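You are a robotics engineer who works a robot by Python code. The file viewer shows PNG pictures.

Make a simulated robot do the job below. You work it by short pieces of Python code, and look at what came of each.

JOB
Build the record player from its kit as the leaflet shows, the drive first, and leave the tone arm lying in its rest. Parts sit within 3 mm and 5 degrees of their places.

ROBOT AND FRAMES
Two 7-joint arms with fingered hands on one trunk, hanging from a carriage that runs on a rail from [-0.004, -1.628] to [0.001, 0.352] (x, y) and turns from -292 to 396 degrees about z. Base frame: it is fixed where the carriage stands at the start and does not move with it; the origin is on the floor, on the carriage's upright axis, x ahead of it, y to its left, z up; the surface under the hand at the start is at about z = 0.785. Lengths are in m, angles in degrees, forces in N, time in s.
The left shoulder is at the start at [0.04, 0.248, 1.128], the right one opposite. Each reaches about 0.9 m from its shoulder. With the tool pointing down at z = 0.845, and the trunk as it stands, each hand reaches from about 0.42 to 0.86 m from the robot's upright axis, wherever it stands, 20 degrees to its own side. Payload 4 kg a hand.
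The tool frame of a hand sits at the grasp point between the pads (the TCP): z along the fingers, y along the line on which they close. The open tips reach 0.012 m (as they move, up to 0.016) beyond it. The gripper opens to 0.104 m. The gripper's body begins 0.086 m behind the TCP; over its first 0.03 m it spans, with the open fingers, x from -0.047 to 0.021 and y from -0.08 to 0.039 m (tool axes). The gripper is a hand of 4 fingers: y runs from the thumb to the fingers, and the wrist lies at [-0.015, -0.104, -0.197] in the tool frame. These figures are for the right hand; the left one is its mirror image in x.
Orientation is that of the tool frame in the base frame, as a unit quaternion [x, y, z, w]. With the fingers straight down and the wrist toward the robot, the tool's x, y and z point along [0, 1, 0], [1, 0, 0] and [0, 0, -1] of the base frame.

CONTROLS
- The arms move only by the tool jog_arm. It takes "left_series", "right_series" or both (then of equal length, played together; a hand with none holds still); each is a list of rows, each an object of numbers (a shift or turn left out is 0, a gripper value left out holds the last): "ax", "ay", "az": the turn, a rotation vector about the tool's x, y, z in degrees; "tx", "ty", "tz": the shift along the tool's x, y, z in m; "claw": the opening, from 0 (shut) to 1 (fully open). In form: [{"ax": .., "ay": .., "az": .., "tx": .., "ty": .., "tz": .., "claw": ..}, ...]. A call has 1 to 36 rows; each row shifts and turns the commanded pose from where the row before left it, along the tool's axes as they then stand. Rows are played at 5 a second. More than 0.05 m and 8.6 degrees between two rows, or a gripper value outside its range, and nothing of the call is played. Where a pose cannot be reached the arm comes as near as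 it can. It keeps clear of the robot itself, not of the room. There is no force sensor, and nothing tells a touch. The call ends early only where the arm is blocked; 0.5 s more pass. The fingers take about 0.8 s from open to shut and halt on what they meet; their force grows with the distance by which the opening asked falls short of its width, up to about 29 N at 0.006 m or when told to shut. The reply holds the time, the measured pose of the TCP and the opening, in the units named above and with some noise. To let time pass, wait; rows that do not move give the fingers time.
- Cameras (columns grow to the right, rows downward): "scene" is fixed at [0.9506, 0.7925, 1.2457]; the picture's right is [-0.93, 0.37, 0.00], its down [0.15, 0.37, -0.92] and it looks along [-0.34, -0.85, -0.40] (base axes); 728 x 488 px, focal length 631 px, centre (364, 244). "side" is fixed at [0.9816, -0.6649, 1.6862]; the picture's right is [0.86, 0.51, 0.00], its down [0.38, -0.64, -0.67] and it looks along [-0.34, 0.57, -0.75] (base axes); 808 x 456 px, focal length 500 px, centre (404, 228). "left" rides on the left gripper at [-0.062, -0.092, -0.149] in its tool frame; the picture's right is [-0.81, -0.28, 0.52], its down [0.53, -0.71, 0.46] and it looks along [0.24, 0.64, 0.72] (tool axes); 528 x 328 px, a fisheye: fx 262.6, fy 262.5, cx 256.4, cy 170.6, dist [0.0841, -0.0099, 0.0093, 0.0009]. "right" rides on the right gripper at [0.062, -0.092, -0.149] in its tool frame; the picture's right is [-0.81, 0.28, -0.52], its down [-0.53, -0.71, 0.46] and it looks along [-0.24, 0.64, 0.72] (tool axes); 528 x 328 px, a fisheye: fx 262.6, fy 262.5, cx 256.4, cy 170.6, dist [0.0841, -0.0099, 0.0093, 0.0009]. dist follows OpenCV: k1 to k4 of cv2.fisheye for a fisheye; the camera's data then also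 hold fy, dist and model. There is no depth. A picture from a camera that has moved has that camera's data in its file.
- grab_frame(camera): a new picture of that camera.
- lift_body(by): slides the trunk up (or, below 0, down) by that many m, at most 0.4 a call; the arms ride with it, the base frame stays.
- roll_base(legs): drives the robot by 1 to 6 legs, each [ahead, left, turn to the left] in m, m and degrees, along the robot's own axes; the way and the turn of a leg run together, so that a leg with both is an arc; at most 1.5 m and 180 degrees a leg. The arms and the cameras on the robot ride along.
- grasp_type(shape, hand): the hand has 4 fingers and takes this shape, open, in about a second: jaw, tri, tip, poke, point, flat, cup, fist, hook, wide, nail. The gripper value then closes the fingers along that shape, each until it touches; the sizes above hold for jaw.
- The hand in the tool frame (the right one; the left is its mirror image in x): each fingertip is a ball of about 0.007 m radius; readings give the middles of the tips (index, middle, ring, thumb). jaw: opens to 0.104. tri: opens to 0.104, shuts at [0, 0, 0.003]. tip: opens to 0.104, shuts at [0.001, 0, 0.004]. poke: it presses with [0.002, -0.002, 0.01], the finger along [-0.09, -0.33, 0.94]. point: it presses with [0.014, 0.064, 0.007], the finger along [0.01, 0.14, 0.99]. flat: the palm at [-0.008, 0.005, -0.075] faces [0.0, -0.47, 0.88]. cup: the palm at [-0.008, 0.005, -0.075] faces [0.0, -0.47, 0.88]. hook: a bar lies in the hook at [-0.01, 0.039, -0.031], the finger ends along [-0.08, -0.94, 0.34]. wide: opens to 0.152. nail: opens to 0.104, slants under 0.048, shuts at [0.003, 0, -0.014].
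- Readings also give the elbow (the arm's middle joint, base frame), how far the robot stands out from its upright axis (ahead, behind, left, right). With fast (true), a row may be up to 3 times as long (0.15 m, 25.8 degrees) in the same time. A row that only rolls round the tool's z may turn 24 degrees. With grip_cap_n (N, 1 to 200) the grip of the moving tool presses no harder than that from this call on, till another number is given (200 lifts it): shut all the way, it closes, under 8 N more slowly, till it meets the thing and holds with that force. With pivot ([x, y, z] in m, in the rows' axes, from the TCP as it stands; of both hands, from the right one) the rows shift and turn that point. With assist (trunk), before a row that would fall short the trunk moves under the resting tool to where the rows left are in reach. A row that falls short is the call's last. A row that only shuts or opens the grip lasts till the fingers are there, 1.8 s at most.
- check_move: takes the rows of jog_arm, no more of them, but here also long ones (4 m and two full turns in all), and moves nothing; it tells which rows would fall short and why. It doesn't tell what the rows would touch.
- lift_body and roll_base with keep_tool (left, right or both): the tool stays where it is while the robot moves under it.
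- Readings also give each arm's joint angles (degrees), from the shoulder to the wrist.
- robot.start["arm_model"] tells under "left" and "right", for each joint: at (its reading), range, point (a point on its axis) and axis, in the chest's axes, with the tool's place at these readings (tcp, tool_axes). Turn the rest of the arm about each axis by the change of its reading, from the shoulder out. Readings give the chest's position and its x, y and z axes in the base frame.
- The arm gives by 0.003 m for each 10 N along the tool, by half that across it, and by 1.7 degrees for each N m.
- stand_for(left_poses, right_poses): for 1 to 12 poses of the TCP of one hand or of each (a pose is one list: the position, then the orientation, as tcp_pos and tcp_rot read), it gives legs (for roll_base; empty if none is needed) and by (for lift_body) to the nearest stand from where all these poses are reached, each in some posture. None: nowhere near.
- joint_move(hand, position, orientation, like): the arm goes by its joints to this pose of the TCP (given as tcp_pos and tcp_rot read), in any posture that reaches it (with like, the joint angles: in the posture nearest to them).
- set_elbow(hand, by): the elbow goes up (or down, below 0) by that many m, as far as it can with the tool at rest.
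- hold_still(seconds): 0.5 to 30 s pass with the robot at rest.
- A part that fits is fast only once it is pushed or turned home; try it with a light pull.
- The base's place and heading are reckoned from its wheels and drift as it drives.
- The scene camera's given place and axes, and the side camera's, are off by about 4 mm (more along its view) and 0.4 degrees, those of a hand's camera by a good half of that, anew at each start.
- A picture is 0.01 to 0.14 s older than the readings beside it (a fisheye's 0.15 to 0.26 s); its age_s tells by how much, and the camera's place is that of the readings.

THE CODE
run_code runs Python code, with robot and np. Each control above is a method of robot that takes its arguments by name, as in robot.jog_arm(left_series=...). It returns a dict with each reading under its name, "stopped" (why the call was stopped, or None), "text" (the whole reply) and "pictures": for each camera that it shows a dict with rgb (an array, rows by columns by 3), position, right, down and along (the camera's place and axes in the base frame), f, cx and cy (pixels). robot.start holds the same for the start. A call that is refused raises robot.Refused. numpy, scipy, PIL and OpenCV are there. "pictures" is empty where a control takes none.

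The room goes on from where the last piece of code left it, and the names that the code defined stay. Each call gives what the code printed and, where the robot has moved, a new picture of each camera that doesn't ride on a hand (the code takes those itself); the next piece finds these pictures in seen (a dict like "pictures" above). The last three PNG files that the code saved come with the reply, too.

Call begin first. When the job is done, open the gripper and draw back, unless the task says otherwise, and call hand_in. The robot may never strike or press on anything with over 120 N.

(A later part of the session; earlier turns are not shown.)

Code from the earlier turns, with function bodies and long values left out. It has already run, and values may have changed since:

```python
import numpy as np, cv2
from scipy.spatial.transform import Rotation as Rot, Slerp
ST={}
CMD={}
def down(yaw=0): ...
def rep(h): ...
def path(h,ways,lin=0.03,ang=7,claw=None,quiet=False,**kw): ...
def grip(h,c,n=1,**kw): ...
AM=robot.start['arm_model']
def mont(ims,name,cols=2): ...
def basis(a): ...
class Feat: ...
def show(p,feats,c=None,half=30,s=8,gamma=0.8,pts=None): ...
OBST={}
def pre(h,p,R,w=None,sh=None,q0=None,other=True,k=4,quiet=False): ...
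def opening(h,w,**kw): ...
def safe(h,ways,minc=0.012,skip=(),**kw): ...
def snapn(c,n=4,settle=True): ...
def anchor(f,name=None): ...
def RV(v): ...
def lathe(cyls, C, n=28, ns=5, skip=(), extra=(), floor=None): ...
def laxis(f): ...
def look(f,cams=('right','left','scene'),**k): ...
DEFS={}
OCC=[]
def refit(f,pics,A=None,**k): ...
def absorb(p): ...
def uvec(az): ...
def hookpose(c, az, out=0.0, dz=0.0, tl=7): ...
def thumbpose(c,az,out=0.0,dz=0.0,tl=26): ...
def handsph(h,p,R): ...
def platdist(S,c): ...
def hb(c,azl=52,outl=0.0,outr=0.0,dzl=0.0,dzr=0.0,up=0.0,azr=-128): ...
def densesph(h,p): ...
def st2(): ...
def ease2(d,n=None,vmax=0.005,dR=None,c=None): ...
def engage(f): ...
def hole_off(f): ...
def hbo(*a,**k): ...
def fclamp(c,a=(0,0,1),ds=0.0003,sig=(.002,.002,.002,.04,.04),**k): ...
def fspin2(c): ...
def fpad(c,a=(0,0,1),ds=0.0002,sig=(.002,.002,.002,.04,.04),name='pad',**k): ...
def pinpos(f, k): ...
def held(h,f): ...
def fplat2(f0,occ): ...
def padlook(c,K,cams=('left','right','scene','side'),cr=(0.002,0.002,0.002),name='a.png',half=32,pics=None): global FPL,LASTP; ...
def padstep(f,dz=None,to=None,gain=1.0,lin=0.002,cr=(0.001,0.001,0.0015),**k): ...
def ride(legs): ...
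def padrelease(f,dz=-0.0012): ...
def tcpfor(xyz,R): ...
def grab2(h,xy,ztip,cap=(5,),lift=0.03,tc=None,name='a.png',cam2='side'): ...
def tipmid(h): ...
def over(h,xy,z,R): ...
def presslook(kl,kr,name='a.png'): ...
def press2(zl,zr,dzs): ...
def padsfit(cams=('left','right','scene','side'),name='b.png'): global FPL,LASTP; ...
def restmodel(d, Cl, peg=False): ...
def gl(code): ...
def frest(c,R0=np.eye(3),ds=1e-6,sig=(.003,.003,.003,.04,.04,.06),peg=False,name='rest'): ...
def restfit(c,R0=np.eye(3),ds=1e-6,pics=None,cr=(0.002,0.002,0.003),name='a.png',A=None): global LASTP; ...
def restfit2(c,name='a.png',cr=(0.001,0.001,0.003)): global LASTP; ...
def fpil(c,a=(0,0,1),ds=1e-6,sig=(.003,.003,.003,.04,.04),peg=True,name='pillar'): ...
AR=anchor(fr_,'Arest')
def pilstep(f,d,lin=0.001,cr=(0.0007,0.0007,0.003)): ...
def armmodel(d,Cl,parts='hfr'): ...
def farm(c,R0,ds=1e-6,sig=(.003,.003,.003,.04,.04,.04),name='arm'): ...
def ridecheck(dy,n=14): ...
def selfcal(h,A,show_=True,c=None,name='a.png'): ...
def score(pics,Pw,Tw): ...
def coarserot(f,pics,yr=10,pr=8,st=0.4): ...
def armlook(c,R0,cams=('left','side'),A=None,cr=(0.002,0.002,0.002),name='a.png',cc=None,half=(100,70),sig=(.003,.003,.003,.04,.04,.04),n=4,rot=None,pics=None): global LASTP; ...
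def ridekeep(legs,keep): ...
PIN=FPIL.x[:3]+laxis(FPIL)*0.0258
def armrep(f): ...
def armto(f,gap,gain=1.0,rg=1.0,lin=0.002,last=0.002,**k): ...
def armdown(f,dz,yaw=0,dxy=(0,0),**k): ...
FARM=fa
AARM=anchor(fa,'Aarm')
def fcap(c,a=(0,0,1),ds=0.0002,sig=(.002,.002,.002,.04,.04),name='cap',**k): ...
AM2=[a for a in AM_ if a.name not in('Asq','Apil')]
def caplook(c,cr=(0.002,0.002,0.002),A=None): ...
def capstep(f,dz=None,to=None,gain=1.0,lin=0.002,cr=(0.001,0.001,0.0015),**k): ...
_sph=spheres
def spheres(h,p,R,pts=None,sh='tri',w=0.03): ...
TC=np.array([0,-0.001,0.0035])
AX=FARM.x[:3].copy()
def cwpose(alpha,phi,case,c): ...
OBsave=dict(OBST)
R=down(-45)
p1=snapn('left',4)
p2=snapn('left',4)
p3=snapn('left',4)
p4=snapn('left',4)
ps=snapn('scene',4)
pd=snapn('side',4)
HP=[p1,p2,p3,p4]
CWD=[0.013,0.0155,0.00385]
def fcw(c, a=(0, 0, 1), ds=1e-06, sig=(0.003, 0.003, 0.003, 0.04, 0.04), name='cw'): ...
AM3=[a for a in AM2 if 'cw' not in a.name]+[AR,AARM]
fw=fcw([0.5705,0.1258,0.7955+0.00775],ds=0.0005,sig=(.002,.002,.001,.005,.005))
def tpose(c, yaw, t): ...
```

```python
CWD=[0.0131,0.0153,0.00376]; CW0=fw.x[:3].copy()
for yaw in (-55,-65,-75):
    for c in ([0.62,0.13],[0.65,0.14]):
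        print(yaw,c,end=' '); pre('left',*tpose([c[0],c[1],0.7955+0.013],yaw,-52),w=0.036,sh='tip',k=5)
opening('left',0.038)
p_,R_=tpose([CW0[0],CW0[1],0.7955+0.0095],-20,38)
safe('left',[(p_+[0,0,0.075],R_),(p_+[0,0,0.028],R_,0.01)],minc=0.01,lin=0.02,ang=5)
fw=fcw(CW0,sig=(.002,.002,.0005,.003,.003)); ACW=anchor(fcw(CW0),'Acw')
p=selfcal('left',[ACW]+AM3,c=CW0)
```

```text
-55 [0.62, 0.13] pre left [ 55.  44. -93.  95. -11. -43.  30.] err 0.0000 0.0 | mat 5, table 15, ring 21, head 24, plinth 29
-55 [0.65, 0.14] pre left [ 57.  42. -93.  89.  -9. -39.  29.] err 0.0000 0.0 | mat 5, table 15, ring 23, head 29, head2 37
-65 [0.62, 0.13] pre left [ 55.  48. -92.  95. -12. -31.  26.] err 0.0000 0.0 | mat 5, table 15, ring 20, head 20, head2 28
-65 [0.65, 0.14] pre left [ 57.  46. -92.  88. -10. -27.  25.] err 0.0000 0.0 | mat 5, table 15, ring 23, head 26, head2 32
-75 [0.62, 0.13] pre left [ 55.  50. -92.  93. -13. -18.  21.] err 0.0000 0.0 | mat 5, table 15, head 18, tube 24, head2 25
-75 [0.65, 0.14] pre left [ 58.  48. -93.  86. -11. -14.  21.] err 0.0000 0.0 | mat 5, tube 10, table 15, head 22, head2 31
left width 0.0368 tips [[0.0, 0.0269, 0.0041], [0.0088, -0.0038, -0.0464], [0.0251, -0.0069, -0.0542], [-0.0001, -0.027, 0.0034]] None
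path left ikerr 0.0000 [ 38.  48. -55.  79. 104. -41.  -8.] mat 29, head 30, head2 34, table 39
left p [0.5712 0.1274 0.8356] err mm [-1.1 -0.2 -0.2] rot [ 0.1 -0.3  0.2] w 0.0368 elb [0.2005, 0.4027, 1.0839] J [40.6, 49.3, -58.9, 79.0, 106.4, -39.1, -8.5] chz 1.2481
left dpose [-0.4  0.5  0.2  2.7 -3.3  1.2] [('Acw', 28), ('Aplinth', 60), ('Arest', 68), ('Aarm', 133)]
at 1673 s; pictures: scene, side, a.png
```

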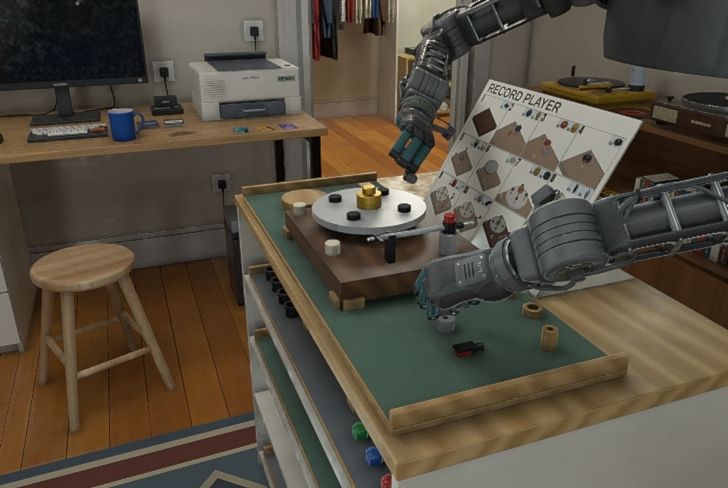

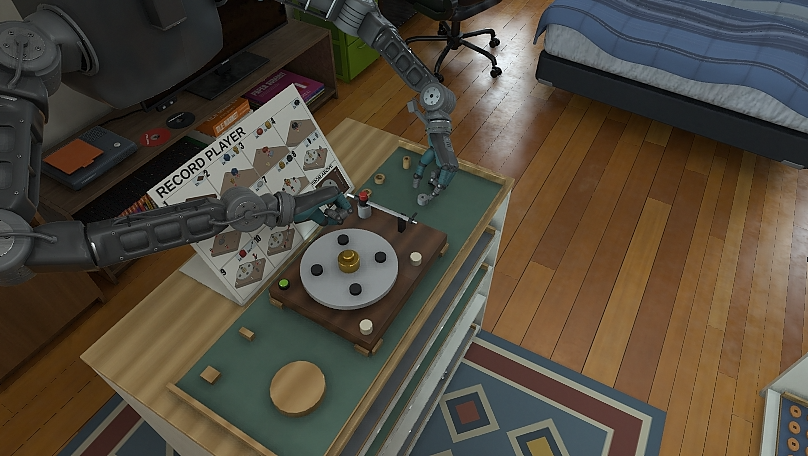

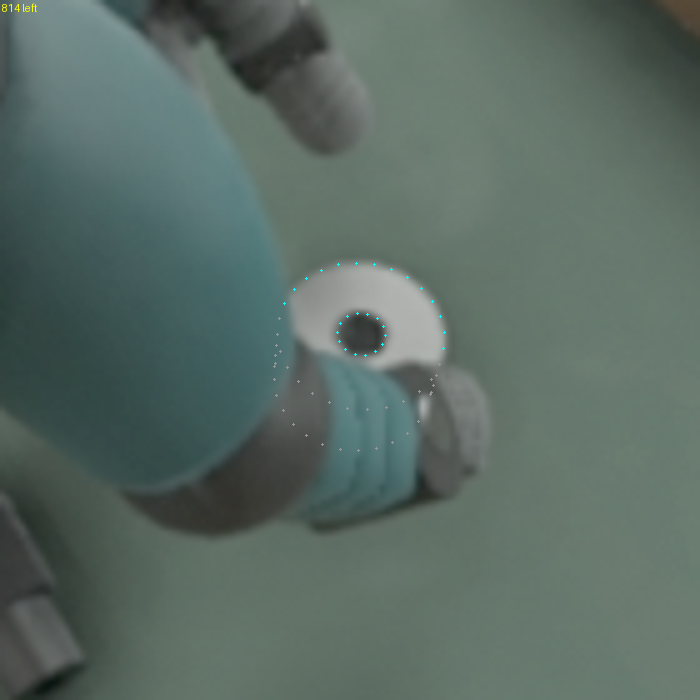

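```python
absorb(p); R_=CMD['left'][1]
TC=np.array([-0.0003,-0.0015,0.0035]); p_,R_=tpose([CW0[0],CW0[1],0.7955+0.0095],-20,38)
path('left',[(p_+[0,0,0.026],R_),(p_+[0,0,0.006],R_,0.006),(p_,R_,0.002)])
q0=selfcal('left',[ACW]+AM3,show_=False)
print('cw in tool',np.round(R_.T@(CW0-CMD['left'][0]-q0['dpose'][:3])*1000,1))
grip('left',0,n=4,grip_cap_n=3); grip('left',0,n=3,grip_cap_n=9)
q1=snapn('left',2)
path('left',[(p_+[0,0,0.006],None,0.003),(p_+[0,0,0.03],None,0.008)])
q2=snapn('left',3); pd=snapn('side',3)
fw=fcw(CW0+[0,0,0.03],sig=(.003,.003,.003,.1,.1)); refit(fw,[q2,pd],A=AM3,cr=(0.002,0.002,0.002),name=None)
mont([show(q,[],c=q['cmd']['left'][0],half=45,s=4.5) for q in(q0,q1)]+[show(q2,[fw],c=q2['cmd']['left'][0],half=45,s=4.5),show(pd,[fw],half=25,s=8)],'a.png',4)
print(held('left',fw)*1000,R_.T@laxis(fw))
```

```text
left p [0.5737 0.1253 0.8086] err mm [ 0.9 -2.4  1. ] rot [ 0.1 -0.3  0.2] w 0.037 elb [0.2051, 0.3909, 1.0686] J [38.7, 46.3, -58.0, 74.6, 107.3, -38.7, -13.0] chz 1.2481
left dpose [ 0.4 -1.2 -0.5 -2.1 -2.  -1.3] [('Acw', 55), ('Aplinth', 52), ('Arest', 67), ('Aarm', 130)]
cw in tool [ 1.2 -2.2  3.9]
left width 0.015 tips [[-0.0006, 0.0152, 0.0046], [0.009, -0.0033, -0.0521], [0.0251, -0.0074, -0.0604], [0.0006, -0.0203, 0.0039]] None
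left width 0.0149 tips [[-0.0006, 0.0152, 0.0046], [0.0089, -0.0035, -0.0538], [0.0247, -0.0062, -0.0626], [0.0006, -0.0203, 0.0039]] None
left p [0.5727 0.1261 0.8368] err mm [-0.1 -1.6 -0.8] rot [-0.2  0.3  0.3] w 0.0147 elb [0.1999, 0.3991, 1.0846] J [40.5, 48.8, -58.0, 78.6, 105.8, -40.1, -7.8] chz 1.2481
coarse [ 0.7 -0.7 -0.7]
cw [570.89 125.68 832.82] axis [0.0276 0.0198 0.9994] dims [13.1  15.3   3.76] n [43, 52]
dpose [('left', [-0.2, -0.4, 0.1, 1.7, 5.2, 2.2])]
[ 0.9425 -1.1384  5.2956] [-0.5932  0.0192 -0.8048]
at 1680 s; pictures: scene, side, a.png
```

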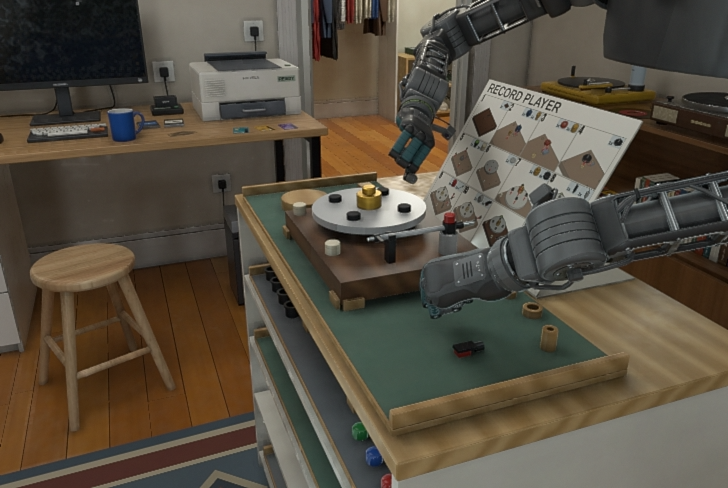

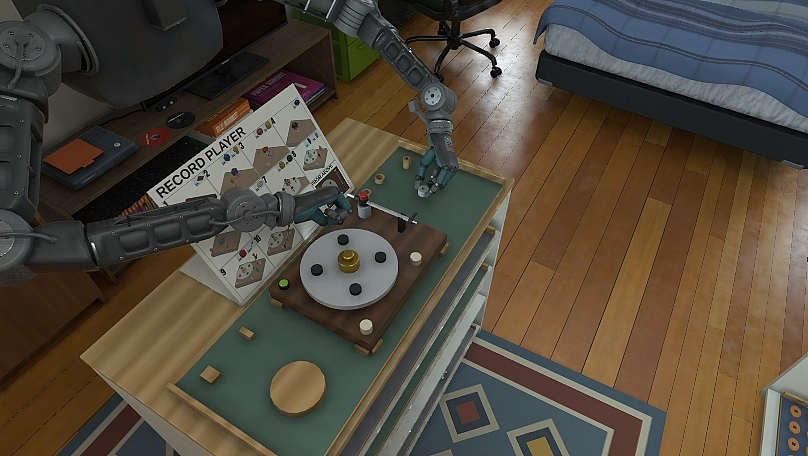

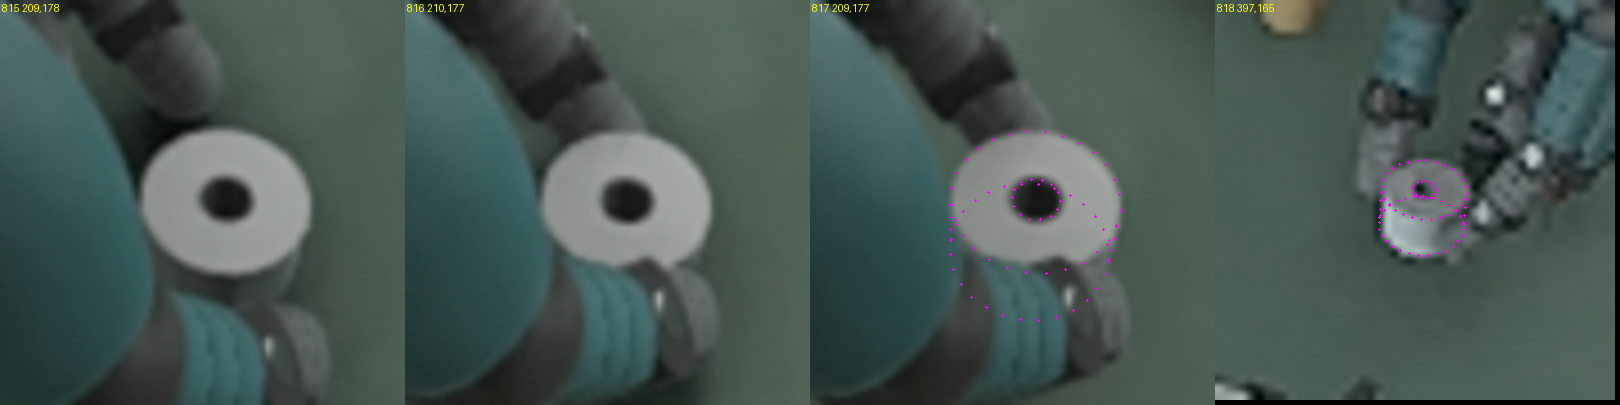

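```python
import inspect
print(type(DEFS), len(DEFS))
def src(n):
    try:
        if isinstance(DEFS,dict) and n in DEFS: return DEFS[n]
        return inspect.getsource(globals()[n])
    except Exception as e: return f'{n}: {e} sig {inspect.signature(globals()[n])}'
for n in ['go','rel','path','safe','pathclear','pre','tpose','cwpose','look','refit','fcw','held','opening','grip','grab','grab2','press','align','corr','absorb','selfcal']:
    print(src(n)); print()
```

```text
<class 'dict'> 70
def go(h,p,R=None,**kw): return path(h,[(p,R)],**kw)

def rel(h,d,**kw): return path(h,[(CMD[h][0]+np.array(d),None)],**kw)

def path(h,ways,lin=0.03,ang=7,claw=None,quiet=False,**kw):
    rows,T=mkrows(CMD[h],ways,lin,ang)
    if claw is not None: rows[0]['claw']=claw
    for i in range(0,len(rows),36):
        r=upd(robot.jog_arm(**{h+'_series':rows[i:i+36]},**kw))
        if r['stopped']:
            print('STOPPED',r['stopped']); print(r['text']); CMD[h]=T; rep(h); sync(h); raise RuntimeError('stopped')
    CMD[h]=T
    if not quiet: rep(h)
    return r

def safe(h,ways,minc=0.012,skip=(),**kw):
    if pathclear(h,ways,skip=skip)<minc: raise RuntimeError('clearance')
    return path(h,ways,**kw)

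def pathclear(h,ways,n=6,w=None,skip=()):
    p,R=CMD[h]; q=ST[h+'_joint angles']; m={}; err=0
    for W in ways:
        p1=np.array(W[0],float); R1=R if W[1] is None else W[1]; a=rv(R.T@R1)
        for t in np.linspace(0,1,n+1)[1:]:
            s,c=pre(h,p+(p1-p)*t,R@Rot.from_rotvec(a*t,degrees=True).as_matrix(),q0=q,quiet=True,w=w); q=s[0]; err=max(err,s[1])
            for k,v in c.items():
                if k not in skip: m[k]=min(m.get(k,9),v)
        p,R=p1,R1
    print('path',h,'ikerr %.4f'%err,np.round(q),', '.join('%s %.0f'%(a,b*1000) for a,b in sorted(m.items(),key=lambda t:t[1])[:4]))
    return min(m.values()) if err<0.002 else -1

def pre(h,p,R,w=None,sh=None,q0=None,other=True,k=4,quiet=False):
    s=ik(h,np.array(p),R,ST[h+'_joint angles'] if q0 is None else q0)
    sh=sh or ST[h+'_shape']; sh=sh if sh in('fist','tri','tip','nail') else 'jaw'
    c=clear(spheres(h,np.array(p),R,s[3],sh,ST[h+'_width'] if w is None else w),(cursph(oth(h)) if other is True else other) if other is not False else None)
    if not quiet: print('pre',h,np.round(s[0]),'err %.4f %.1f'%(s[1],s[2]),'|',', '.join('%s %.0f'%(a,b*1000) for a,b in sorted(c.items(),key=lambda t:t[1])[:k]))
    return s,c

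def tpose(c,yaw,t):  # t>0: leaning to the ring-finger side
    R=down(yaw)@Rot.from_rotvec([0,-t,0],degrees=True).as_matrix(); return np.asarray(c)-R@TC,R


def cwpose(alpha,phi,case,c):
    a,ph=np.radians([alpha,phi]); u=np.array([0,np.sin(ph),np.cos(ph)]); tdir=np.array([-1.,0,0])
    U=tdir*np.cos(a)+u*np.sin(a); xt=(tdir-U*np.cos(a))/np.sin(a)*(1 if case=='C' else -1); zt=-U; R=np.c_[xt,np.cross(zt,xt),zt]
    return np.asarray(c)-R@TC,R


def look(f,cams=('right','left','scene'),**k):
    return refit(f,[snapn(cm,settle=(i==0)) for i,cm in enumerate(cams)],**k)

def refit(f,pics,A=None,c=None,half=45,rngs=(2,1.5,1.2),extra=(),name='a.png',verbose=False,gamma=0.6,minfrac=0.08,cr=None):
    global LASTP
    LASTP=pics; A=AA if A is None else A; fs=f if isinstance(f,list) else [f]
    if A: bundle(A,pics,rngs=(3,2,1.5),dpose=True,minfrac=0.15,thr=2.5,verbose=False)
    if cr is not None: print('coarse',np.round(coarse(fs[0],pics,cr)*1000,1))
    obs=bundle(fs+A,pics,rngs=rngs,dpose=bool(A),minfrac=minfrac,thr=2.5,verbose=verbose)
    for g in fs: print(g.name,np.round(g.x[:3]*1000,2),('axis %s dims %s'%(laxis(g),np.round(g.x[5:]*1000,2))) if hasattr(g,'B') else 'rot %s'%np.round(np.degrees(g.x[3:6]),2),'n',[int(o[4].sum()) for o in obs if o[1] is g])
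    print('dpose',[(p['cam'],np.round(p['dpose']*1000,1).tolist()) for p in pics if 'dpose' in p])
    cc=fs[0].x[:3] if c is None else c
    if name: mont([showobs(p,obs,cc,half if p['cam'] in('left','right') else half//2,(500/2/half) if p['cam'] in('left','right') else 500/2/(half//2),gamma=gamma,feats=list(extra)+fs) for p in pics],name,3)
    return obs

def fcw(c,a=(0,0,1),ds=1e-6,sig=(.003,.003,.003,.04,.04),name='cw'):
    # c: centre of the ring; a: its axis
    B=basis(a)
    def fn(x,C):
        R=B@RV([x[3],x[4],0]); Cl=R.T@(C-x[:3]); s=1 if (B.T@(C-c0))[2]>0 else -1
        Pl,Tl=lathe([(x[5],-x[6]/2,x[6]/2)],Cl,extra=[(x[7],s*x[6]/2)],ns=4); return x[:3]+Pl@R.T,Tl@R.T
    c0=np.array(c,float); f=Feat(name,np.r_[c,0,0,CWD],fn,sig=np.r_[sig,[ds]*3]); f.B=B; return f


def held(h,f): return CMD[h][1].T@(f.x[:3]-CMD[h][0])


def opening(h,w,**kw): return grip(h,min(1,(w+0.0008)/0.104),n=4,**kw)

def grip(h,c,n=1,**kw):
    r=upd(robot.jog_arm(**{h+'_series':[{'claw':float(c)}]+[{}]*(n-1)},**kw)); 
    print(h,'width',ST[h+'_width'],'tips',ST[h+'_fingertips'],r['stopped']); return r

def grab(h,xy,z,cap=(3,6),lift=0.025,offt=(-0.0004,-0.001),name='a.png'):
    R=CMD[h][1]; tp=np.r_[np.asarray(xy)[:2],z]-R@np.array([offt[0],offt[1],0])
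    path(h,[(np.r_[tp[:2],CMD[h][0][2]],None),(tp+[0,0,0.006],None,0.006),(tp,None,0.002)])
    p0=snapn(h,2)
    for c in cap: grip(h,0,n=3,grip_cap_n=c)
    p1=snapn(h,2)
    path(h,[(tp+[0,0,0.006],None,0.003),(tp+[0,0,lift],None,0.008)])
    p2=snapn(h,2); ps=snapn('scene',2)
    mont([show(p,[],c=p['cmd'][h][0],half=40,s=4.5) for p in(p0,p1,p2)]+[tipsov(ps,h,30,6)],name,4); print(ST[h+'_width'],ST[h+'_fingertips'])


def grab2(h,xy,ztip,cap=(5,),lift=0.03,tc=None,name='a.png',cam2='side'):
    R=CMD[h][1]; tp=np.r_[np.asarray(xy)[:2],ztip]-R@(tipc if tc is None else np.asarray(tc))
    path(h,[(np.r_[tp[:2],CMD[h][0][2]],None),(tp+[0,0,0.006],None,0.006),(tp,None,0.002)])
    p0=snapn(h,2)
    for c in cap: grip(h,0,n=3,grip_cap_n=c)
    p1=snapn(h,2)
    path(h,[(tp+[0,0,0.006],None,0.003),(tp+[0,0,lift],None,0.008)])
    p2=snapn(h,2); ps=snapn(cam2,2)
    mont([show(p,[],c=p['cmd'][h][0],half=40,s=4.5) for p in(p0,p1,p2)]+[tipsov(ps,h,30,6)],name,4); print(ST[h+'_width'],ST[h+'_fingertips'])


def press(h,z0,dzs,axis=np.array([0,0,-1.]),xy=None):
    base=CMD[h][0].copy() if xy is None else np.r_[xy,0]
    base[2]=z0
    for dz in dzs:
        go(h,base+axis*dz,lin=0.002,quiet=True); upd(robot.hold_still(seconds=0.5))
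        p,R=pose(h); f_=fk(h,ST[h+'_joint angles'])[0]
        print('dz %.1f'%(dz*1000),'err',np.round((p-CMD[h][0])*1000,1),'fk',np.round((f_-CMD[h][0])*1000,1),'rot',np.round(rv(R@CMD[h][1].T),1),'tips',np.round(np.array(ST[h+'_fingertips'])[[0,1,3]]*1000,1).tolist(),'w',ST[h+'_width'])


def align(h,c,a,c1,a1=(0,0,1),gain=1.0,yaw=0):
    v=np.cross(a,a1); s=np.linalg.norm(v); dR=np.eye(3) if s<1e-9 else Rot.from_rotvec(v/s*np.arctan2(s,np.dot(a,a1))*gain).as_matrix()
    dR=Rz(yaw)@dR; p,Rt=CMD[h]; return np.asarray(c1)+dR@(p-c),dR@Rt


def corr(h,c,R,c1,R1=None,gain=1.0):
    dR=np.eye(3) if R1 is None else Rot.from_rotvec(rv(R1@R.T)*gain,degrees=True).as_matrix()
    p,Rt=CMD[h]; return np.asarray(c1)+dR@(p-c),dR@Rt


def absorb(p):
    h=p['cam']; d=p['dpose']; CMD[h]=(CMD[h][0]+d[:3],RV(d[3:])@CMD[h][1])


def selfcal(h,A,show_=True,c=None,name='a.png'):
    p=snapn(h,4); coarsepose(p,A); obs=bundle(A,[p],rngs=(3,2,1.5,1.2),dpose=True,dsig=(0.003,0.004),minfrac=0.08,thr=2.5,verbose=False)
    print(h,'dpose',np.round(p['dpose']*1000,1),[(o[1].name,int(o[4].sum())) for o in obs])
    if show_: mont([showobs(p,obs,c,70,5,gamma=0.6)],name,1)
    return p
at 1680 s; pictures: none, as the robot has not moved
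```

```python
from PIL import Image
ps=[snapn(c,2) for c in ('left','right','scene','side')]
def rawmont(ps,name,s=1.4):
    ims=[cv2.resize(np.asarray(p['rgb']).astype(np.uint8),None,fx=s,fy=s,interpolation=cv2.INTER_CUBIC) for p in ps]
    mont(ims,name,2)
import cv2
try: rawmont(ps,'a.png')
except Exception as e: print(e, ps[0].keys())
rep('left'); rep('right')
```

```text
'numpy.ndarray' object has no attribute 'width' dict_keys(['position', 'right', 'down', 'along', 'f', 'cx', 'cy', 'fy', 'dist', 'model', 'age_s', 'rgb', 'cam', 'id', 'st', 'cmd', 'noise', '_f'])
left p [0.5727 0.1261 0.8366] err mm [-0.1 -1.6 -1. ] rot [-0.2  0.3  0.3] w 0.0147 elb [0.202, 0.3999, 1.081] J [40.5, 48.8, -58.0, 78.6, 105.8, -40.2, -7.9] chz 1.2481
right p [ 0.5391 -0.1285  0.9261] err mm [-4.2 -0.5  1.4] rot [0.3 0.  0.1] w 0.0001 elb [0.2212, -0.5569, 1.1102] J [51.2, 51.6, -77.9, 111.8, 35.6, -15.3, -11.2] chz 1.2481
at 1681 s; pictures: scene, side
```

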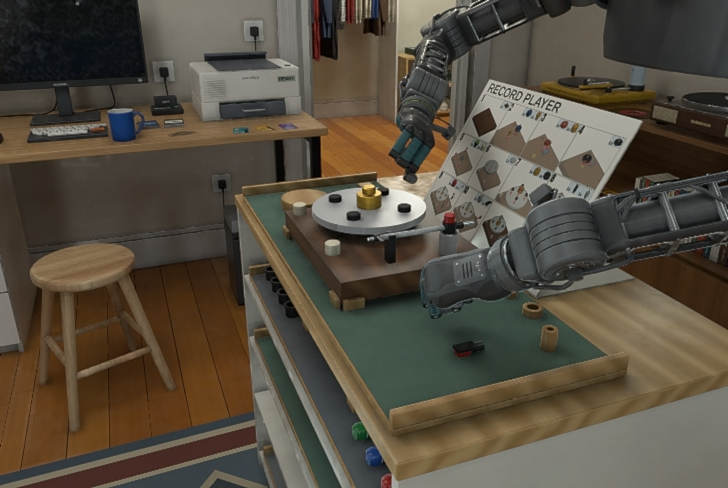

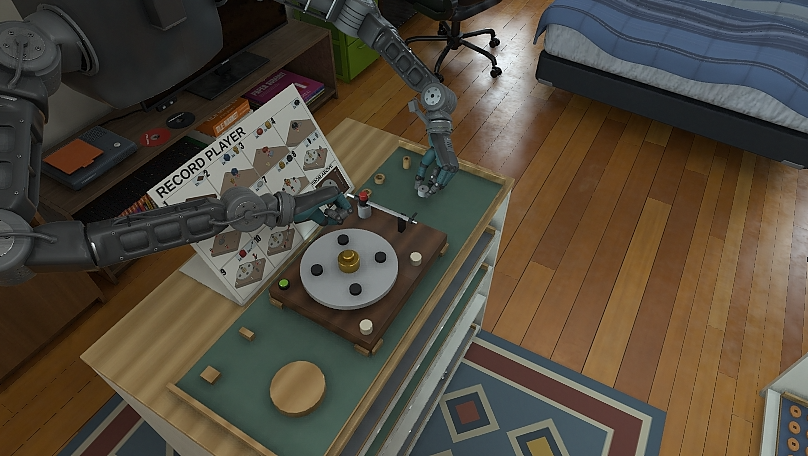

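```python
def rawmont(ps,name,s=1.4,cols=2):
    mont([Image.fromarray(np.asarray(p['rgb']).astype(np.uint8)).resize((int(p['rgb'].shape[1]*s),int(p['rgb'].shape[0]*s)),Image.BICUBIC) for p in ps],name,cols)
rawmont(ps[:2],'a.png',1.6)
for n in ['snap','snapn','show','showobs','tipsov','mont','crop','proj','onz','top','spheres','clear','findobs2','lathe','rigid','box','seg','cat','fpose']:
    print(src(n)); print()
```

```text
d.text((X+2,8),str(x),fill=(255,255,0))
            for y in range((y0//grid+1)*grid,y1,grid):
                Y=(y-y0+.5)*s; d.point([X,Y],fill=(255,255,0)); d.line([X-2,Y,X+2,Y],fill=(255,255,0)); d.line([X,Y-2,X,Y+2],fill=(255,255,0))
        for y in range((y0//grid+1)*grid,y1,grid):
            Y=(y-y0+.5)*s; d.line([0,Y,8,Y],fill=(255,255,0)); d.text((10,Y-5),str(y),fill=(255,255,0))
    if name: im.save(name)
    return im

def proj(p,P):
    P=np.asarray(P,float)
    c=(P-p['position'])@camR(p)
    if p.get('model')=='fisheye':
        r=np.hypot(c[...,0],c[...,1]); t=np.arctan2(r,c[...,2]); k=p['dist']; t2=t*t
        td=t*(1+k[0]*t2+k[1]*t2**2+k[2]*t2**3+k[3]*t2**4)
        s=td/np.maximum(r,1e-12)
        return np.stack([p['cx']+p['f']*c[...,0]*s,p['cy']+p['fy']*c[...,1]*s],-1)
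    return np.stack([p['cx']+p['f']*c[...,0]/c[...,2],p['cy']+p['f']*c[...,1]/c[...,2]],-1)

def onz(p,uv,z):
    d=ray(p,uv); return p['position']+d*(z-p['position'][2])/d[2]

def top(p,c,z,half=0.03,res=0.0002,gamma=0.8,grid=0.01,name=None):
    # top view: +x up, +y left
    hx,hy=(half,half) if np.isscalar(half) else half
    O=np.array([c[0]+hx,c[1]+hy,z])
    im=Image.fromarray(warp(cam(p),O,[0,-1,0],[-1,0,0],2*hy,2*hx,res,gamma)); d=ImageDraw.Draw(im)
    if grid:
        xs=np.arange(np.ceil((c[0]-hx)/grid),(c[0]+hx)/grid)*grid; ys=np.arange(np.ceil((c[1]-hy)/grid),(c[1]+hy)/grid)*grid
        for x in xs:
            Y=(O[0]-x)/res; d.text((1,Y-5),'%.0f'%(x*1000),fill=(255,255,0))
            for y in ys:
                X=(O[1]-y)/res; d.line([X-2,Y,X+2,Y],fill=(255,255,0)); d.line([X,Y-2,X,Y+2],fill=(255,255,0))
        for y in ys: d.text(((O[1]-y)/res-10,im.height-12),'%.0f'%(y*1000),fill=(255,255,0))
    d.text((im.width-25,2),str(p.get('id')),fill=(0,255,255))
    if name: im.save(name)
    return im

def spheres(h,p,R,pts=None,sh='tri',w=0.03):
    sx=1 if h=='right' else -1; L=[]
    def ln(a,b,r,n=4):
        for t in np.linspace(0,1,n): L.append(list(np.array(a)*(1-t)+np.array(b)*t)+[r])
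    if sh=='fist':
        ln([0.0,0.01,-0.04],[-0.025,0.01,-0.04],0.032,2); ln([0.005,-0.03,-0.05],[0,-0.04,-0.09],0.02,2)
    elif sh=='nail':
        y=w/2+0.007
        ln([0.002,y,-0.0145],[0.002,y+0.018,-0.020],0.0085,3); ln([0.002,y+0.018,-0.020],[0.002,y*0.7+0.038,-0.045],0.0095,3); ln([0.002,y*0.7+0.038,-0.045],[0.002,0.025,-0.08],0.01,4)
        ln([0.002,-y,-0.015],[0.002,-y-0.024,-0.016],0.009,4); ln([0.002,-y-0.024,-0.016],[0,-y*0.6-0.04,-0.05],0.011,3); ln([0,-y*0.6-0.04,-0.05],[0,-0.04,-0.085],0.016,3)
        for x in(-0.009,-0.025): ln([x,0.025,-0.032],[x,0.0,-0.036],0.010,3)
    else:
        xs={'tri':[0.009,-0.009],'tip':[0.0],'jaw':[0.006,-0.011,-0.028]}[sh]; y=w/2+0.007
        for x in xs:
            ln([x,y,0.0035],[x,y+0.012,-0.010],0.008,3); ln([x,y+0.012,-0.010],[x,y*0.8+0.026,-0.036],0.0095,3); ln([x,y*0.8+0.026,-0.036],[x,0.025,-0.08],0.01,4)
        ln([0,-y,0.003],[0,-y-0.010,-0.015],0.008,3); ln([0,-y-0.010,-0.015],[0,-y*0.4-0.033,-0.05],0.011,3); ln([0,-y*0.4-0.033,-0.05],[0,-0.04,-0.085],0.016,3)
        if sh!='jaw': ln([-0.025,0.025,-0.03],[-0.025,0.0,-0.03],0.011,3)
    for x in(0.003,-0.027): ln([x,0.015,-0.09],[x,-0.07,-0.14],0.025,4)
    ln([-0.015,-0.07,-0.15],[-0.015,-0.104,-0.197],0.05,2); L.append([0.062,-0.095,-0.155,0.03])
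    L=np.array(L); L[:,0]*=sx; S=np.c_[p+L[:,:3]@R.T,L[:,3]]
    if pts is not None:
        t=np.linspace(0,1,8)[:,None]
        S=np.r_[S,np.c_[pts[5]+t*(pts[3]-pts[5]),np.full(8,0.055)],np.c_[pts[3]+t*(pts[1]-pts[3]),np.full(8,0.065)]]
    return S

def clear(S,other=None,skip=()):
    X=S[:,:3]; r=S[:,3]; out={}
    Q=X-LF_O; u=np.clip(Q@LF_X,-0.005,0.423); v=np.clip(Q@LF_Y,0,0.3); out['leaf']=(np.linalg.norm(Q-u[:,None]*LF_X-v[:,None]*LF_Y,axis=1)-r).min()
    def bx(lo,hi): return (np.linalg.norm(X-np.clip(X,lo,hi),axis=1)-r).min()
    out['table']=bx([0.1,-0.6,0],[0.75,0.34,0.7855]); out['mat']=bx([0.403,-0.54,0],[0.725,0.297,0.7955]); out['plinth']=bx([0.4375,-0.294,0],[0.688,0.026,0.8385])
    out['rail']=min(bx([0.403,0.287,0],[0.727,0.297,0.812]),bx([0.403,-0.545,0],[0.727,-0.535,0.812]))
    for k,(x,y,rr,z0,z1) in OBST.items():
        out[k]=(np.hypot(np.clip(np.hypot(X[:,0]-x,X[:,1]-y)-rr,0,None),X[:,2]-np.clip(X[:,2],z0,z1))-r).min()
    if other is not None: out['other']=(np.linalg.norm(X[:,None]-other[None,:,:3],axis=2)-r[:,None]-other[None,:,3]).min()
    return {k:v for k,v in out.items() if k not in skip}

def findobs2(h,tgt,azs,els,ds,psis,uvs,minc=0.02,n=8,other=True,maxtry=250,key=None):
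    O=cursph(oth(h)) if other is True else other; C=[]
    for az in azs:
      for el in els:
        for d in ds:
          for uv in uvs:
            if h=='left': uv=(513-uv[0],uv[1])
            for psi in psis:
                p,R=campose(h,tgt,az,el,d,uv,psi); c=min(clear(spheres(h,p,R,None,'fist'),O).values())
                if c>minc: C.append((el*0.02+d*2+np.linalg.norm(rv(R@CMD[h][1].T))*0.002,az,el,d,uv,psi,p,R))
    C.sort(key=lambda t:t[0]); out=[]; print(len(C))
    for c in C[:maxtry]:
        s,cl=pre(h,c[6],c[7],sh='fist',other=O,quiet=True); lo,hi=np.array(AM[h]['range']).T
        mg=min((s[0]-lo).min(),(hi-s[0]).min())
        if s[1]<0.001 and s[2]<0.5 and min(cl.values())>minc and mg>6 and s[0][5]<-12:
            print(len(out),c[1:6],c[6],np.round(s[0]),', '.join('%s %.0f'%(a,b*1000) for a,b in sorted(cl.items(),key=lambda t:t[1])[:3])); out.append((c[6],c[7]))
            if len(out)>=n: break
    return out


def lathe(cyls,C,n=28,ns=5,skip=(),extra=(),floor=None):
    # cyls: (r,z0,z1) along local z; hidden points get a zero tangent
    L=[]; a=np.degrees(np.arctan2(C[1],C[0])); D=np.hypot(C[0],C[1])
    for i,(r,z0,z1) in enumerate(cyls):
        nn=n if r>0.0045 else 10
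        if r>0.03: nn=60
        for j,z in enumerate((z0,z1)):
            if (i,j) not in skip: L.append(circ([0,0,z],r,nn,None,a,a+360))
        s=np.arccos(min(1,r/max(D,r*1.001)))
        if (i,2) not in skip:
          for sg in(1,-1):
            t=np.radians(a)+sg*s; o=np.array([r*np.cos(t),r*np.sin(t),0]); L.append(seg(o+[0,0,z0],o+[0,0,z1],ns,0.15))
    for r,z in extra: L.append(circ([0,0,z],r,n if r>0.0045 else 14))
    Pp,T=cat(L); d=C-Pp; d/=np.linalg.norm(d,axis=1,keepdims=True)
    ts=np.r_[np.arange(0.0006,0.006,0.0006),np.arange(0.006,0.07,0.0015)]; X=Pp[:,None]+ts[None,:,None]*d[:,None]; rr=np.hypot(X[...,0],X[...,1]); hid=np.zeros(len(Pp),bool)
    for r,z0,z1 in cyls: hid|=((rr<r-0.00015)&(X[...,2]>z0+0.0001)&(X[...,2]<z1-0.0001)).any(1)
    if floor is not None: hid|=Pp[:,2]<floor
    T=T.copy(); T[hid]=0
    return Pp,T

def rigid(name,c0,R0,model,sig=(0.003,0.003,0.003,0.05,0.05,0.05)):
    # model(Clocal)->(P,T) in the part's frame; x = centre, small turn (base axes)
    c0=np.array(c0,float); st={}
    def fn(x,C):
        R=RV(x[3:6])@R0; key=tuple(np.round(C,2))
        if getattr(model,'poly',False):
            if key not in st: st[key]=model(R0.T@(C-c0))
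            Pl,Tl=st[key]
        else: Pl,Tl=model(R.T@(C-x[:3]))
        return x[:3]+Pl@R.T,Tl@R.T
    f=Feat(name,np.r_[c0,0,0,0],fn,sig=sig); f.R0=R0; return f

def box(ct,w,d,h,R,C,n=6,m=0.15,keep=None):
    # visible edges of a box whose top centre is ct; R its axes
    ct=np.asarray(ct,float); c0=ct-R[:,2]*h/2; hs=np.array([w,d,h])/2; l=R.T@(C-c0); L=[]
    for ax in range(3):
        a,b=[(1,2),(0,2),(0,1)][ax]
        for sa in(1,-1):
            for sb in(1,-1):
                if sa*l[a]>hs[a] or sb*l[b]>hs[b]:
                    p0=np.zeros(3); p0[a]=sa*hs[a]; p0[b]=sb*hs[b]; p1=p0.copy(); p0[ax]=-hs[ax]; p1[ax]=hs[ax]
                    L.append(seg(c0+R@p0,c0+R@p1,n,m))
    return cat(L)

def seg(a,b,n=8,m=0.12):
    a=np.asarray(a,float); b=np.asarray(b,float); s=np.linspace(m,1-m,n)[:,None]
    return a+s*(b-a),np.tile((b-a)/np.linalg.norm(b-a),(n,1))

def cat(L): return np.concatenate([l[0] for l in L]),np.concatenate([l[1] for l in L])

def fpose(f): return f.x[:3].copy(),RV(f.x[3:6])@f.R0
at 1681 s; pictures: a.png
```

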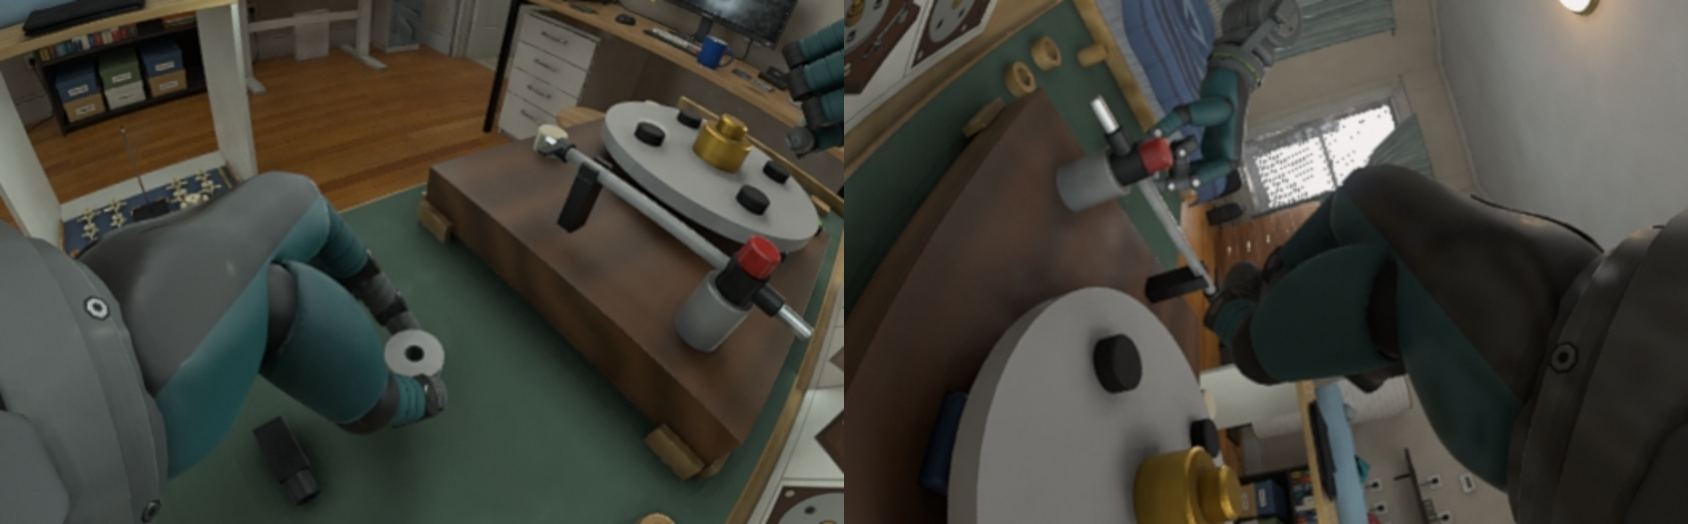

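```python
print(ST['left_fingertips'],ST['left_width']); print(fw.x, laxis(fw))
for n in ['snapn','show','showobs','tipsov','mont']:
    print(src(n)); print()
fw=fcw(fw.x[:3],laxis(fw)); look(fw,('left','right','side'),A=AM3,half=40)
print(held('left',fw)*1000, CMD['left'][1].T@laxis(fw))
```

```text
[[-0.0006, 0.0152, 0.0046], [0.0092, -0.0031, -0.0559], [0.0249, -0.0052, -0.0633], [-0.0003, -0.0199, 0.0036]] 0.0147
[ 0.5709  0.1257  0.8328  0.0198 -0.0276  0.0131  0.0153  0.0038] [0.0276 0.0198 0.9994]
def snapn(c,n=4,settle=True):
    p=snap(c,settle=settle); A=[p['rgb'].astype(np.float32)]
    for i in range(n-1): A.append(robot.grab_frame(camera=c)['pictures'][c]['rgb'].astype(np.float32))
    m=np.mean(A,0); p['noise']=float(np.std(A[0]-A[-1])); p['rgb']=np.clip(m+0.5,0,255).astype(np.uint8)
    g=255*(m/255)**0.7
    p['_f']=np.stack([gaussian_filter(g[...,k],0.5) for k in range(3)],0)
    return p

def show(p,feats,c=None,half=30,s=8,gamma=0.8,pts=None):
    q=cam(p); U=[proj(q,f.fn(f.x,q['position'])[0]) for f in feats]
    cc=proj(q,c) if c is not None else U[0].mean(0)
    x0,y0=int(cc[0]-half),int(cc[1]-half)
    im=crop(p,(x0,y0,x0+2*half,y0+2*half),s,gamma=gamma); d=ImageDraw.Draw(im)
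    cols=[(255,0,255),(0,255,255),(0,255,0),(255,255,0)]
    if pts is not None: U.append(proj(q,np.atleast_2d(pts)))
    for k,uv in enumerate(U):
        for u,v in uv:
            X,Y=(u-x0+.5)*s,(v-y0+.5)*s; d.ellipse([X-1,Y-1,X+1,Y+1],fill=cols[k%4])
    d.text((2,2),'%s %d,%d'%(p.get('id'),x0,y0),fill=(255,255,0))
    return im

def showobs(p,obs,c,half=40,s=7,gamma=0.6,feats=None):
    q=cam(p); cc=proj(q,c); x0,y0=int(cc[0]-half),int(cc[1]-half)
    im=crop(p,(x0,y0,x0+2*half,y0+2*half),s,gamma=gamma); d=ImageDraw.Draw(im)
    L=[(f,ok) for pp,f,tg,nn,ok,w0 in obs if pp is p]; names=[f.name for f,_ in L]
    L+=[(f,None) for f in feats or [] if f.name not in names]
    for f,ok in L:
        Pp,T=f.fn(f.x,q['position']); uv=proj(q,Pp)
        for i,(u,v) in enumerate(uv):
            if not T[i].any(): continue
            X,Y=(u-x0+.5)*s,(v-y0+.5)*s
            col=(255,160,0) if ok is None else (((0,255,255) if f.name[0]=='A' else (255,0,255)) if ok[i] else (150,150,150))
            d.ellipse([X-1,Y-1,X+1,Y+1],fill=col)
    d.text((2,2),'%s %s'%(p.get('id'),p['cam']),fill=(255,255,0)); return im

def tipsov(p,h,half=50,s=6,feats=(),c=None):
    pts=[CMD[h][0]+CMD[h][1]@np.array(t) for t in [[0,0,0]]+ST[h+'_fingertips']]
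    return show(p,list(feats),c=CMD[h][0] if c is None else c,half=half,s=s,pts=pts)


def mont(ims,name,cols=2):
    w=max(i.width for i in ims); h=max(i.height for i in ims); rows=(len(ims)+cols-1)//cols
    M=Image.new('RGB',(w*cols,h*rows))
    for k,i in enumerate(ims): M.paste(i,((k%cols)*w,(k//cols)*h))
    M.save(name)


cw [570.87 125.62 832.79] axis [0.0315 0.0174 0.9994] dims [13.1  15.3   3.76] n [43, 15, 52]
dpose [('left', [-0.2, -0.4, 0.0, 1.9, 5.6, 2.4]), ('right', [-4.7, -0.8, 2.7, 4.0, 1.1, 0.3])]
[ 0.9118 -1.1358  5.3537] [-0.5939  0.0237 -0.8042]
at 1682 s; pictures: scene, side, a.png
```

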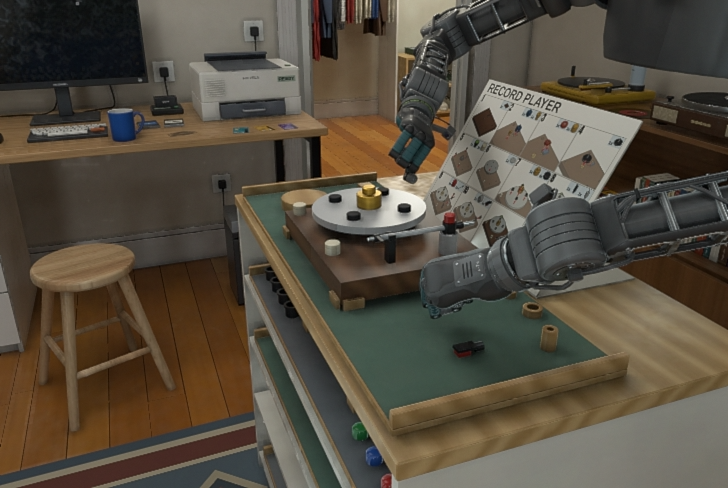

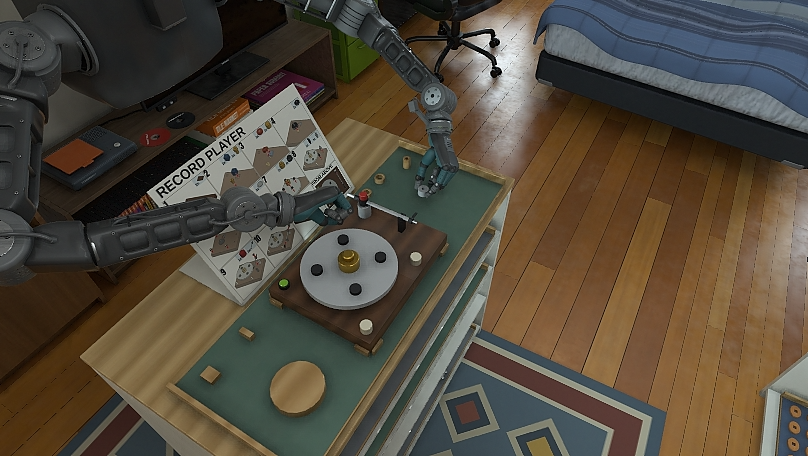

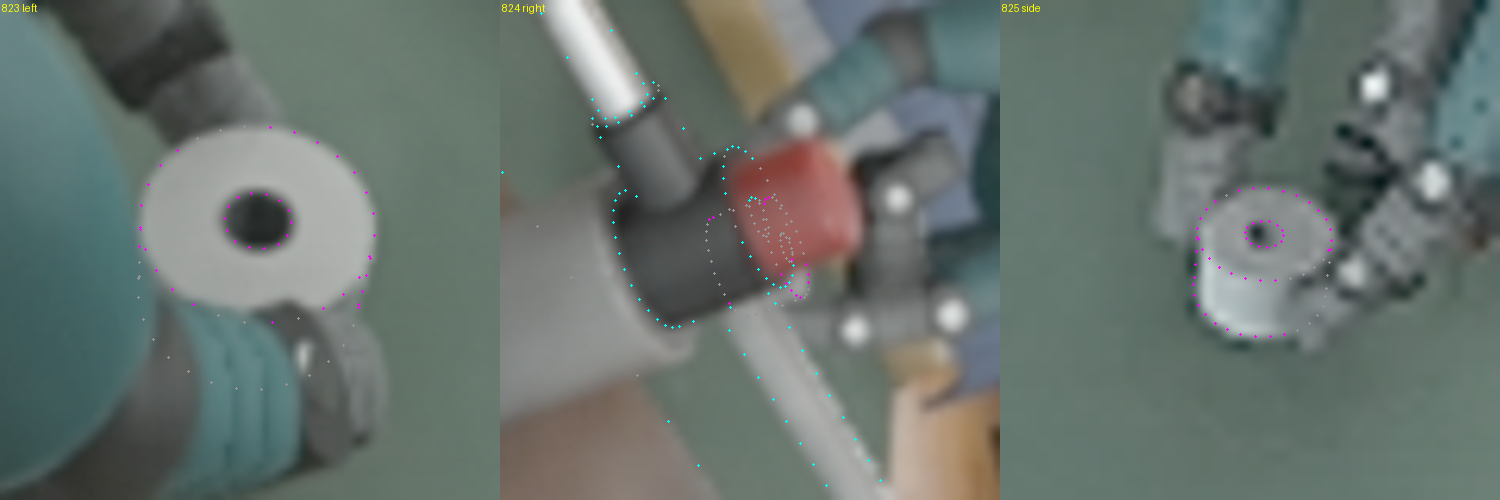

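```python
CL=held('left',fw); AL=CMD['left'][1].T@laxis(fw)
def cwnow(h='left'): return CMD[h][0]+CMD[h][1]@CL, CMD[h][1]@AL
c=np.array([0.59,0.128,0.835])
W=[tpose(c,-35,13)]
safe('left',W,minc=0.008,lin=0.01,ang=4)
c0,a0=cwnow(); print('expected',c0,a0)
fw=fcw(c0,a0); look(fw,('left','scene','side'),A=AM3,half=40)
print(held('left',fw)*1000, CMD['left'][1].T@laxis(fw))
```

```text
path left ikerr 0.0000 [ 51.  47. -67.  82.  83. -44.  -8.] mat 31, head 35, head2 40, table 41
left p [0.5921 0.1276 0.8379] err mm [ 0.3 -0.4 -0.4] rot [-0.1 -0.2  0.1] w 0.0147 elb [0.2353, 0.3889, 1.1056] J [51.3, 47.0, -67.8, 81.5, 84.0, -43.3, -8.5] chz 1.2497
expected [0.5907 0.1284 0.8329] [-0.2087 -0.3394  0.9172]
cw [591.81 129.04 833.03] axis [-0.214  -0.3238  0.9216] dims [13.1  15.3   3.76] n [43, 32, 46]
dpose [('left', [0.6, 0.5, 0.2, -0.0, -2.4, -1.7])]
[ 1.9886 -0.6106  4.9974] [-0.5853  0.0104 -0.8107]
at 1684 s; pictures: scene, side, a.png
```

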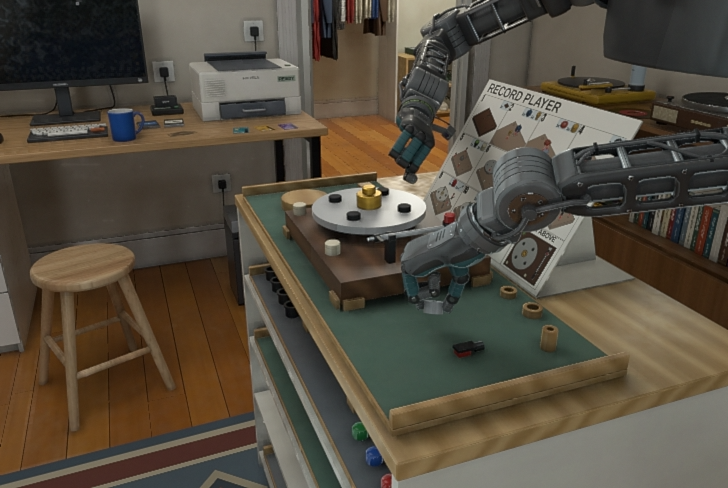

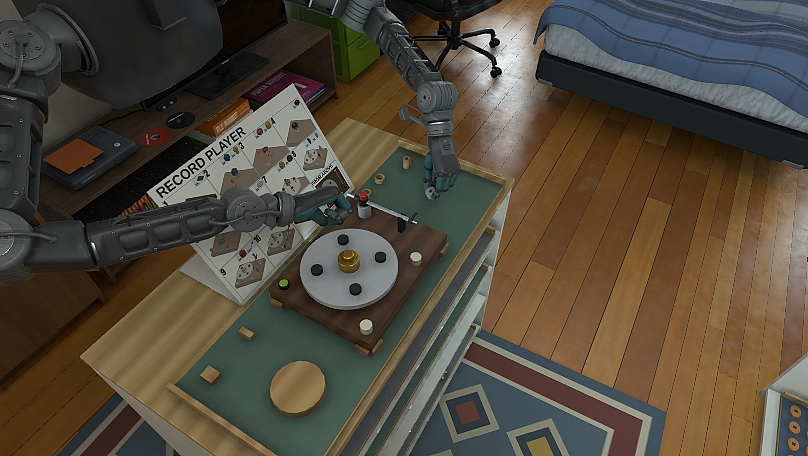

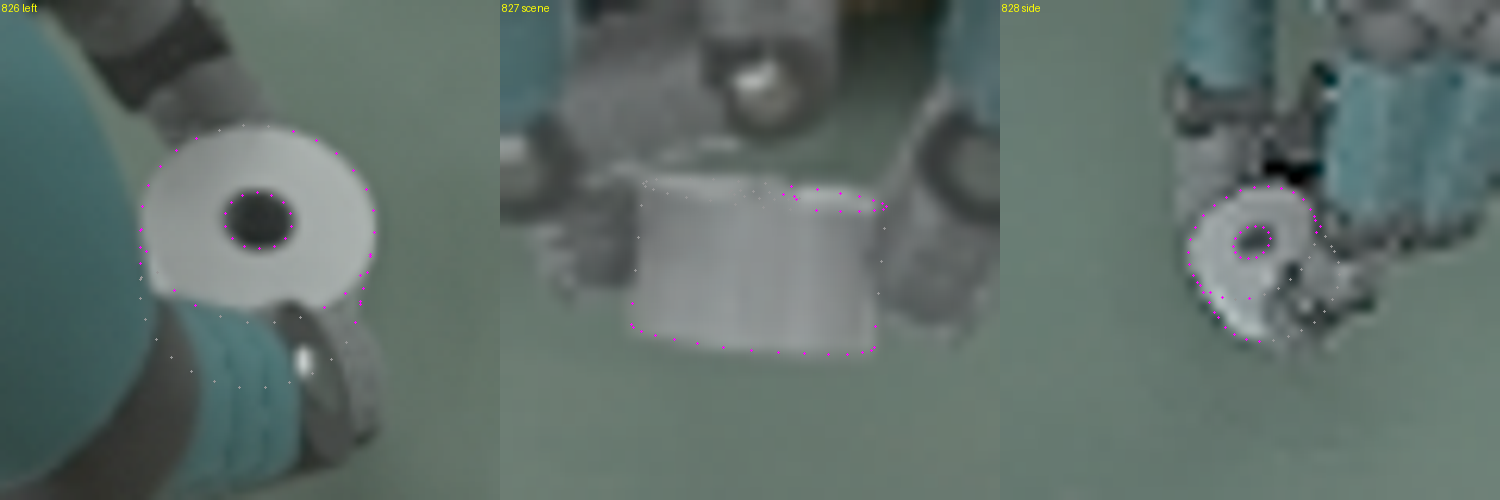

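```python
c=np.array([0.63,0.135,0.835])
W=[tpose([0.61,0.132,0.835],-50,-20),tpose(c,-62,-53.5)]
safe('left',W,minc=0.008,lin=0.01,ang=4)
c0,a0=cwnow(); print('expected',c0,a0)
fw=fcw(c0,a0); look(fw,('left','scene','side'),A=AM3,half=40)
print(held('left',fw)*1000, CMD['left'][1].T@laxis(fw))
```

```text
path left ikerr 0.0000 [ 40.  46. -69.  96.  -4. -34.   5.] mat 32, table 42, ring 43, head 44
left p [0.6286 0.1322 0.8386] err mm [ 0.2 -0.2  1.3] rot [ 0.1  0.  -0.1] w 0.0151 elb [0.2058, 0.3873, 1.0726] J [41.5, 46.7, -71.7, 96.4, -4.3, -33.8, 6.5] chz 1.2472
expected [0.6321 0.1357 0.8349] [-0.8716 -0.4902  0.001 ]
cw [633.11 135.12 836.35] axis [-0.8746 -0.4848 -0.0091] dims [13.1  15.3   3.76] n [38, 56, 29]
dpose [('left', [-0.5, -0.0, 1.4, 2.8, -1.2, -0.5])]
[ 2.4468 -0.1443  4.9468] [-0.6021  0.0174 -0.7983]
at 1689 s; pictures: scene, side, a.png
```

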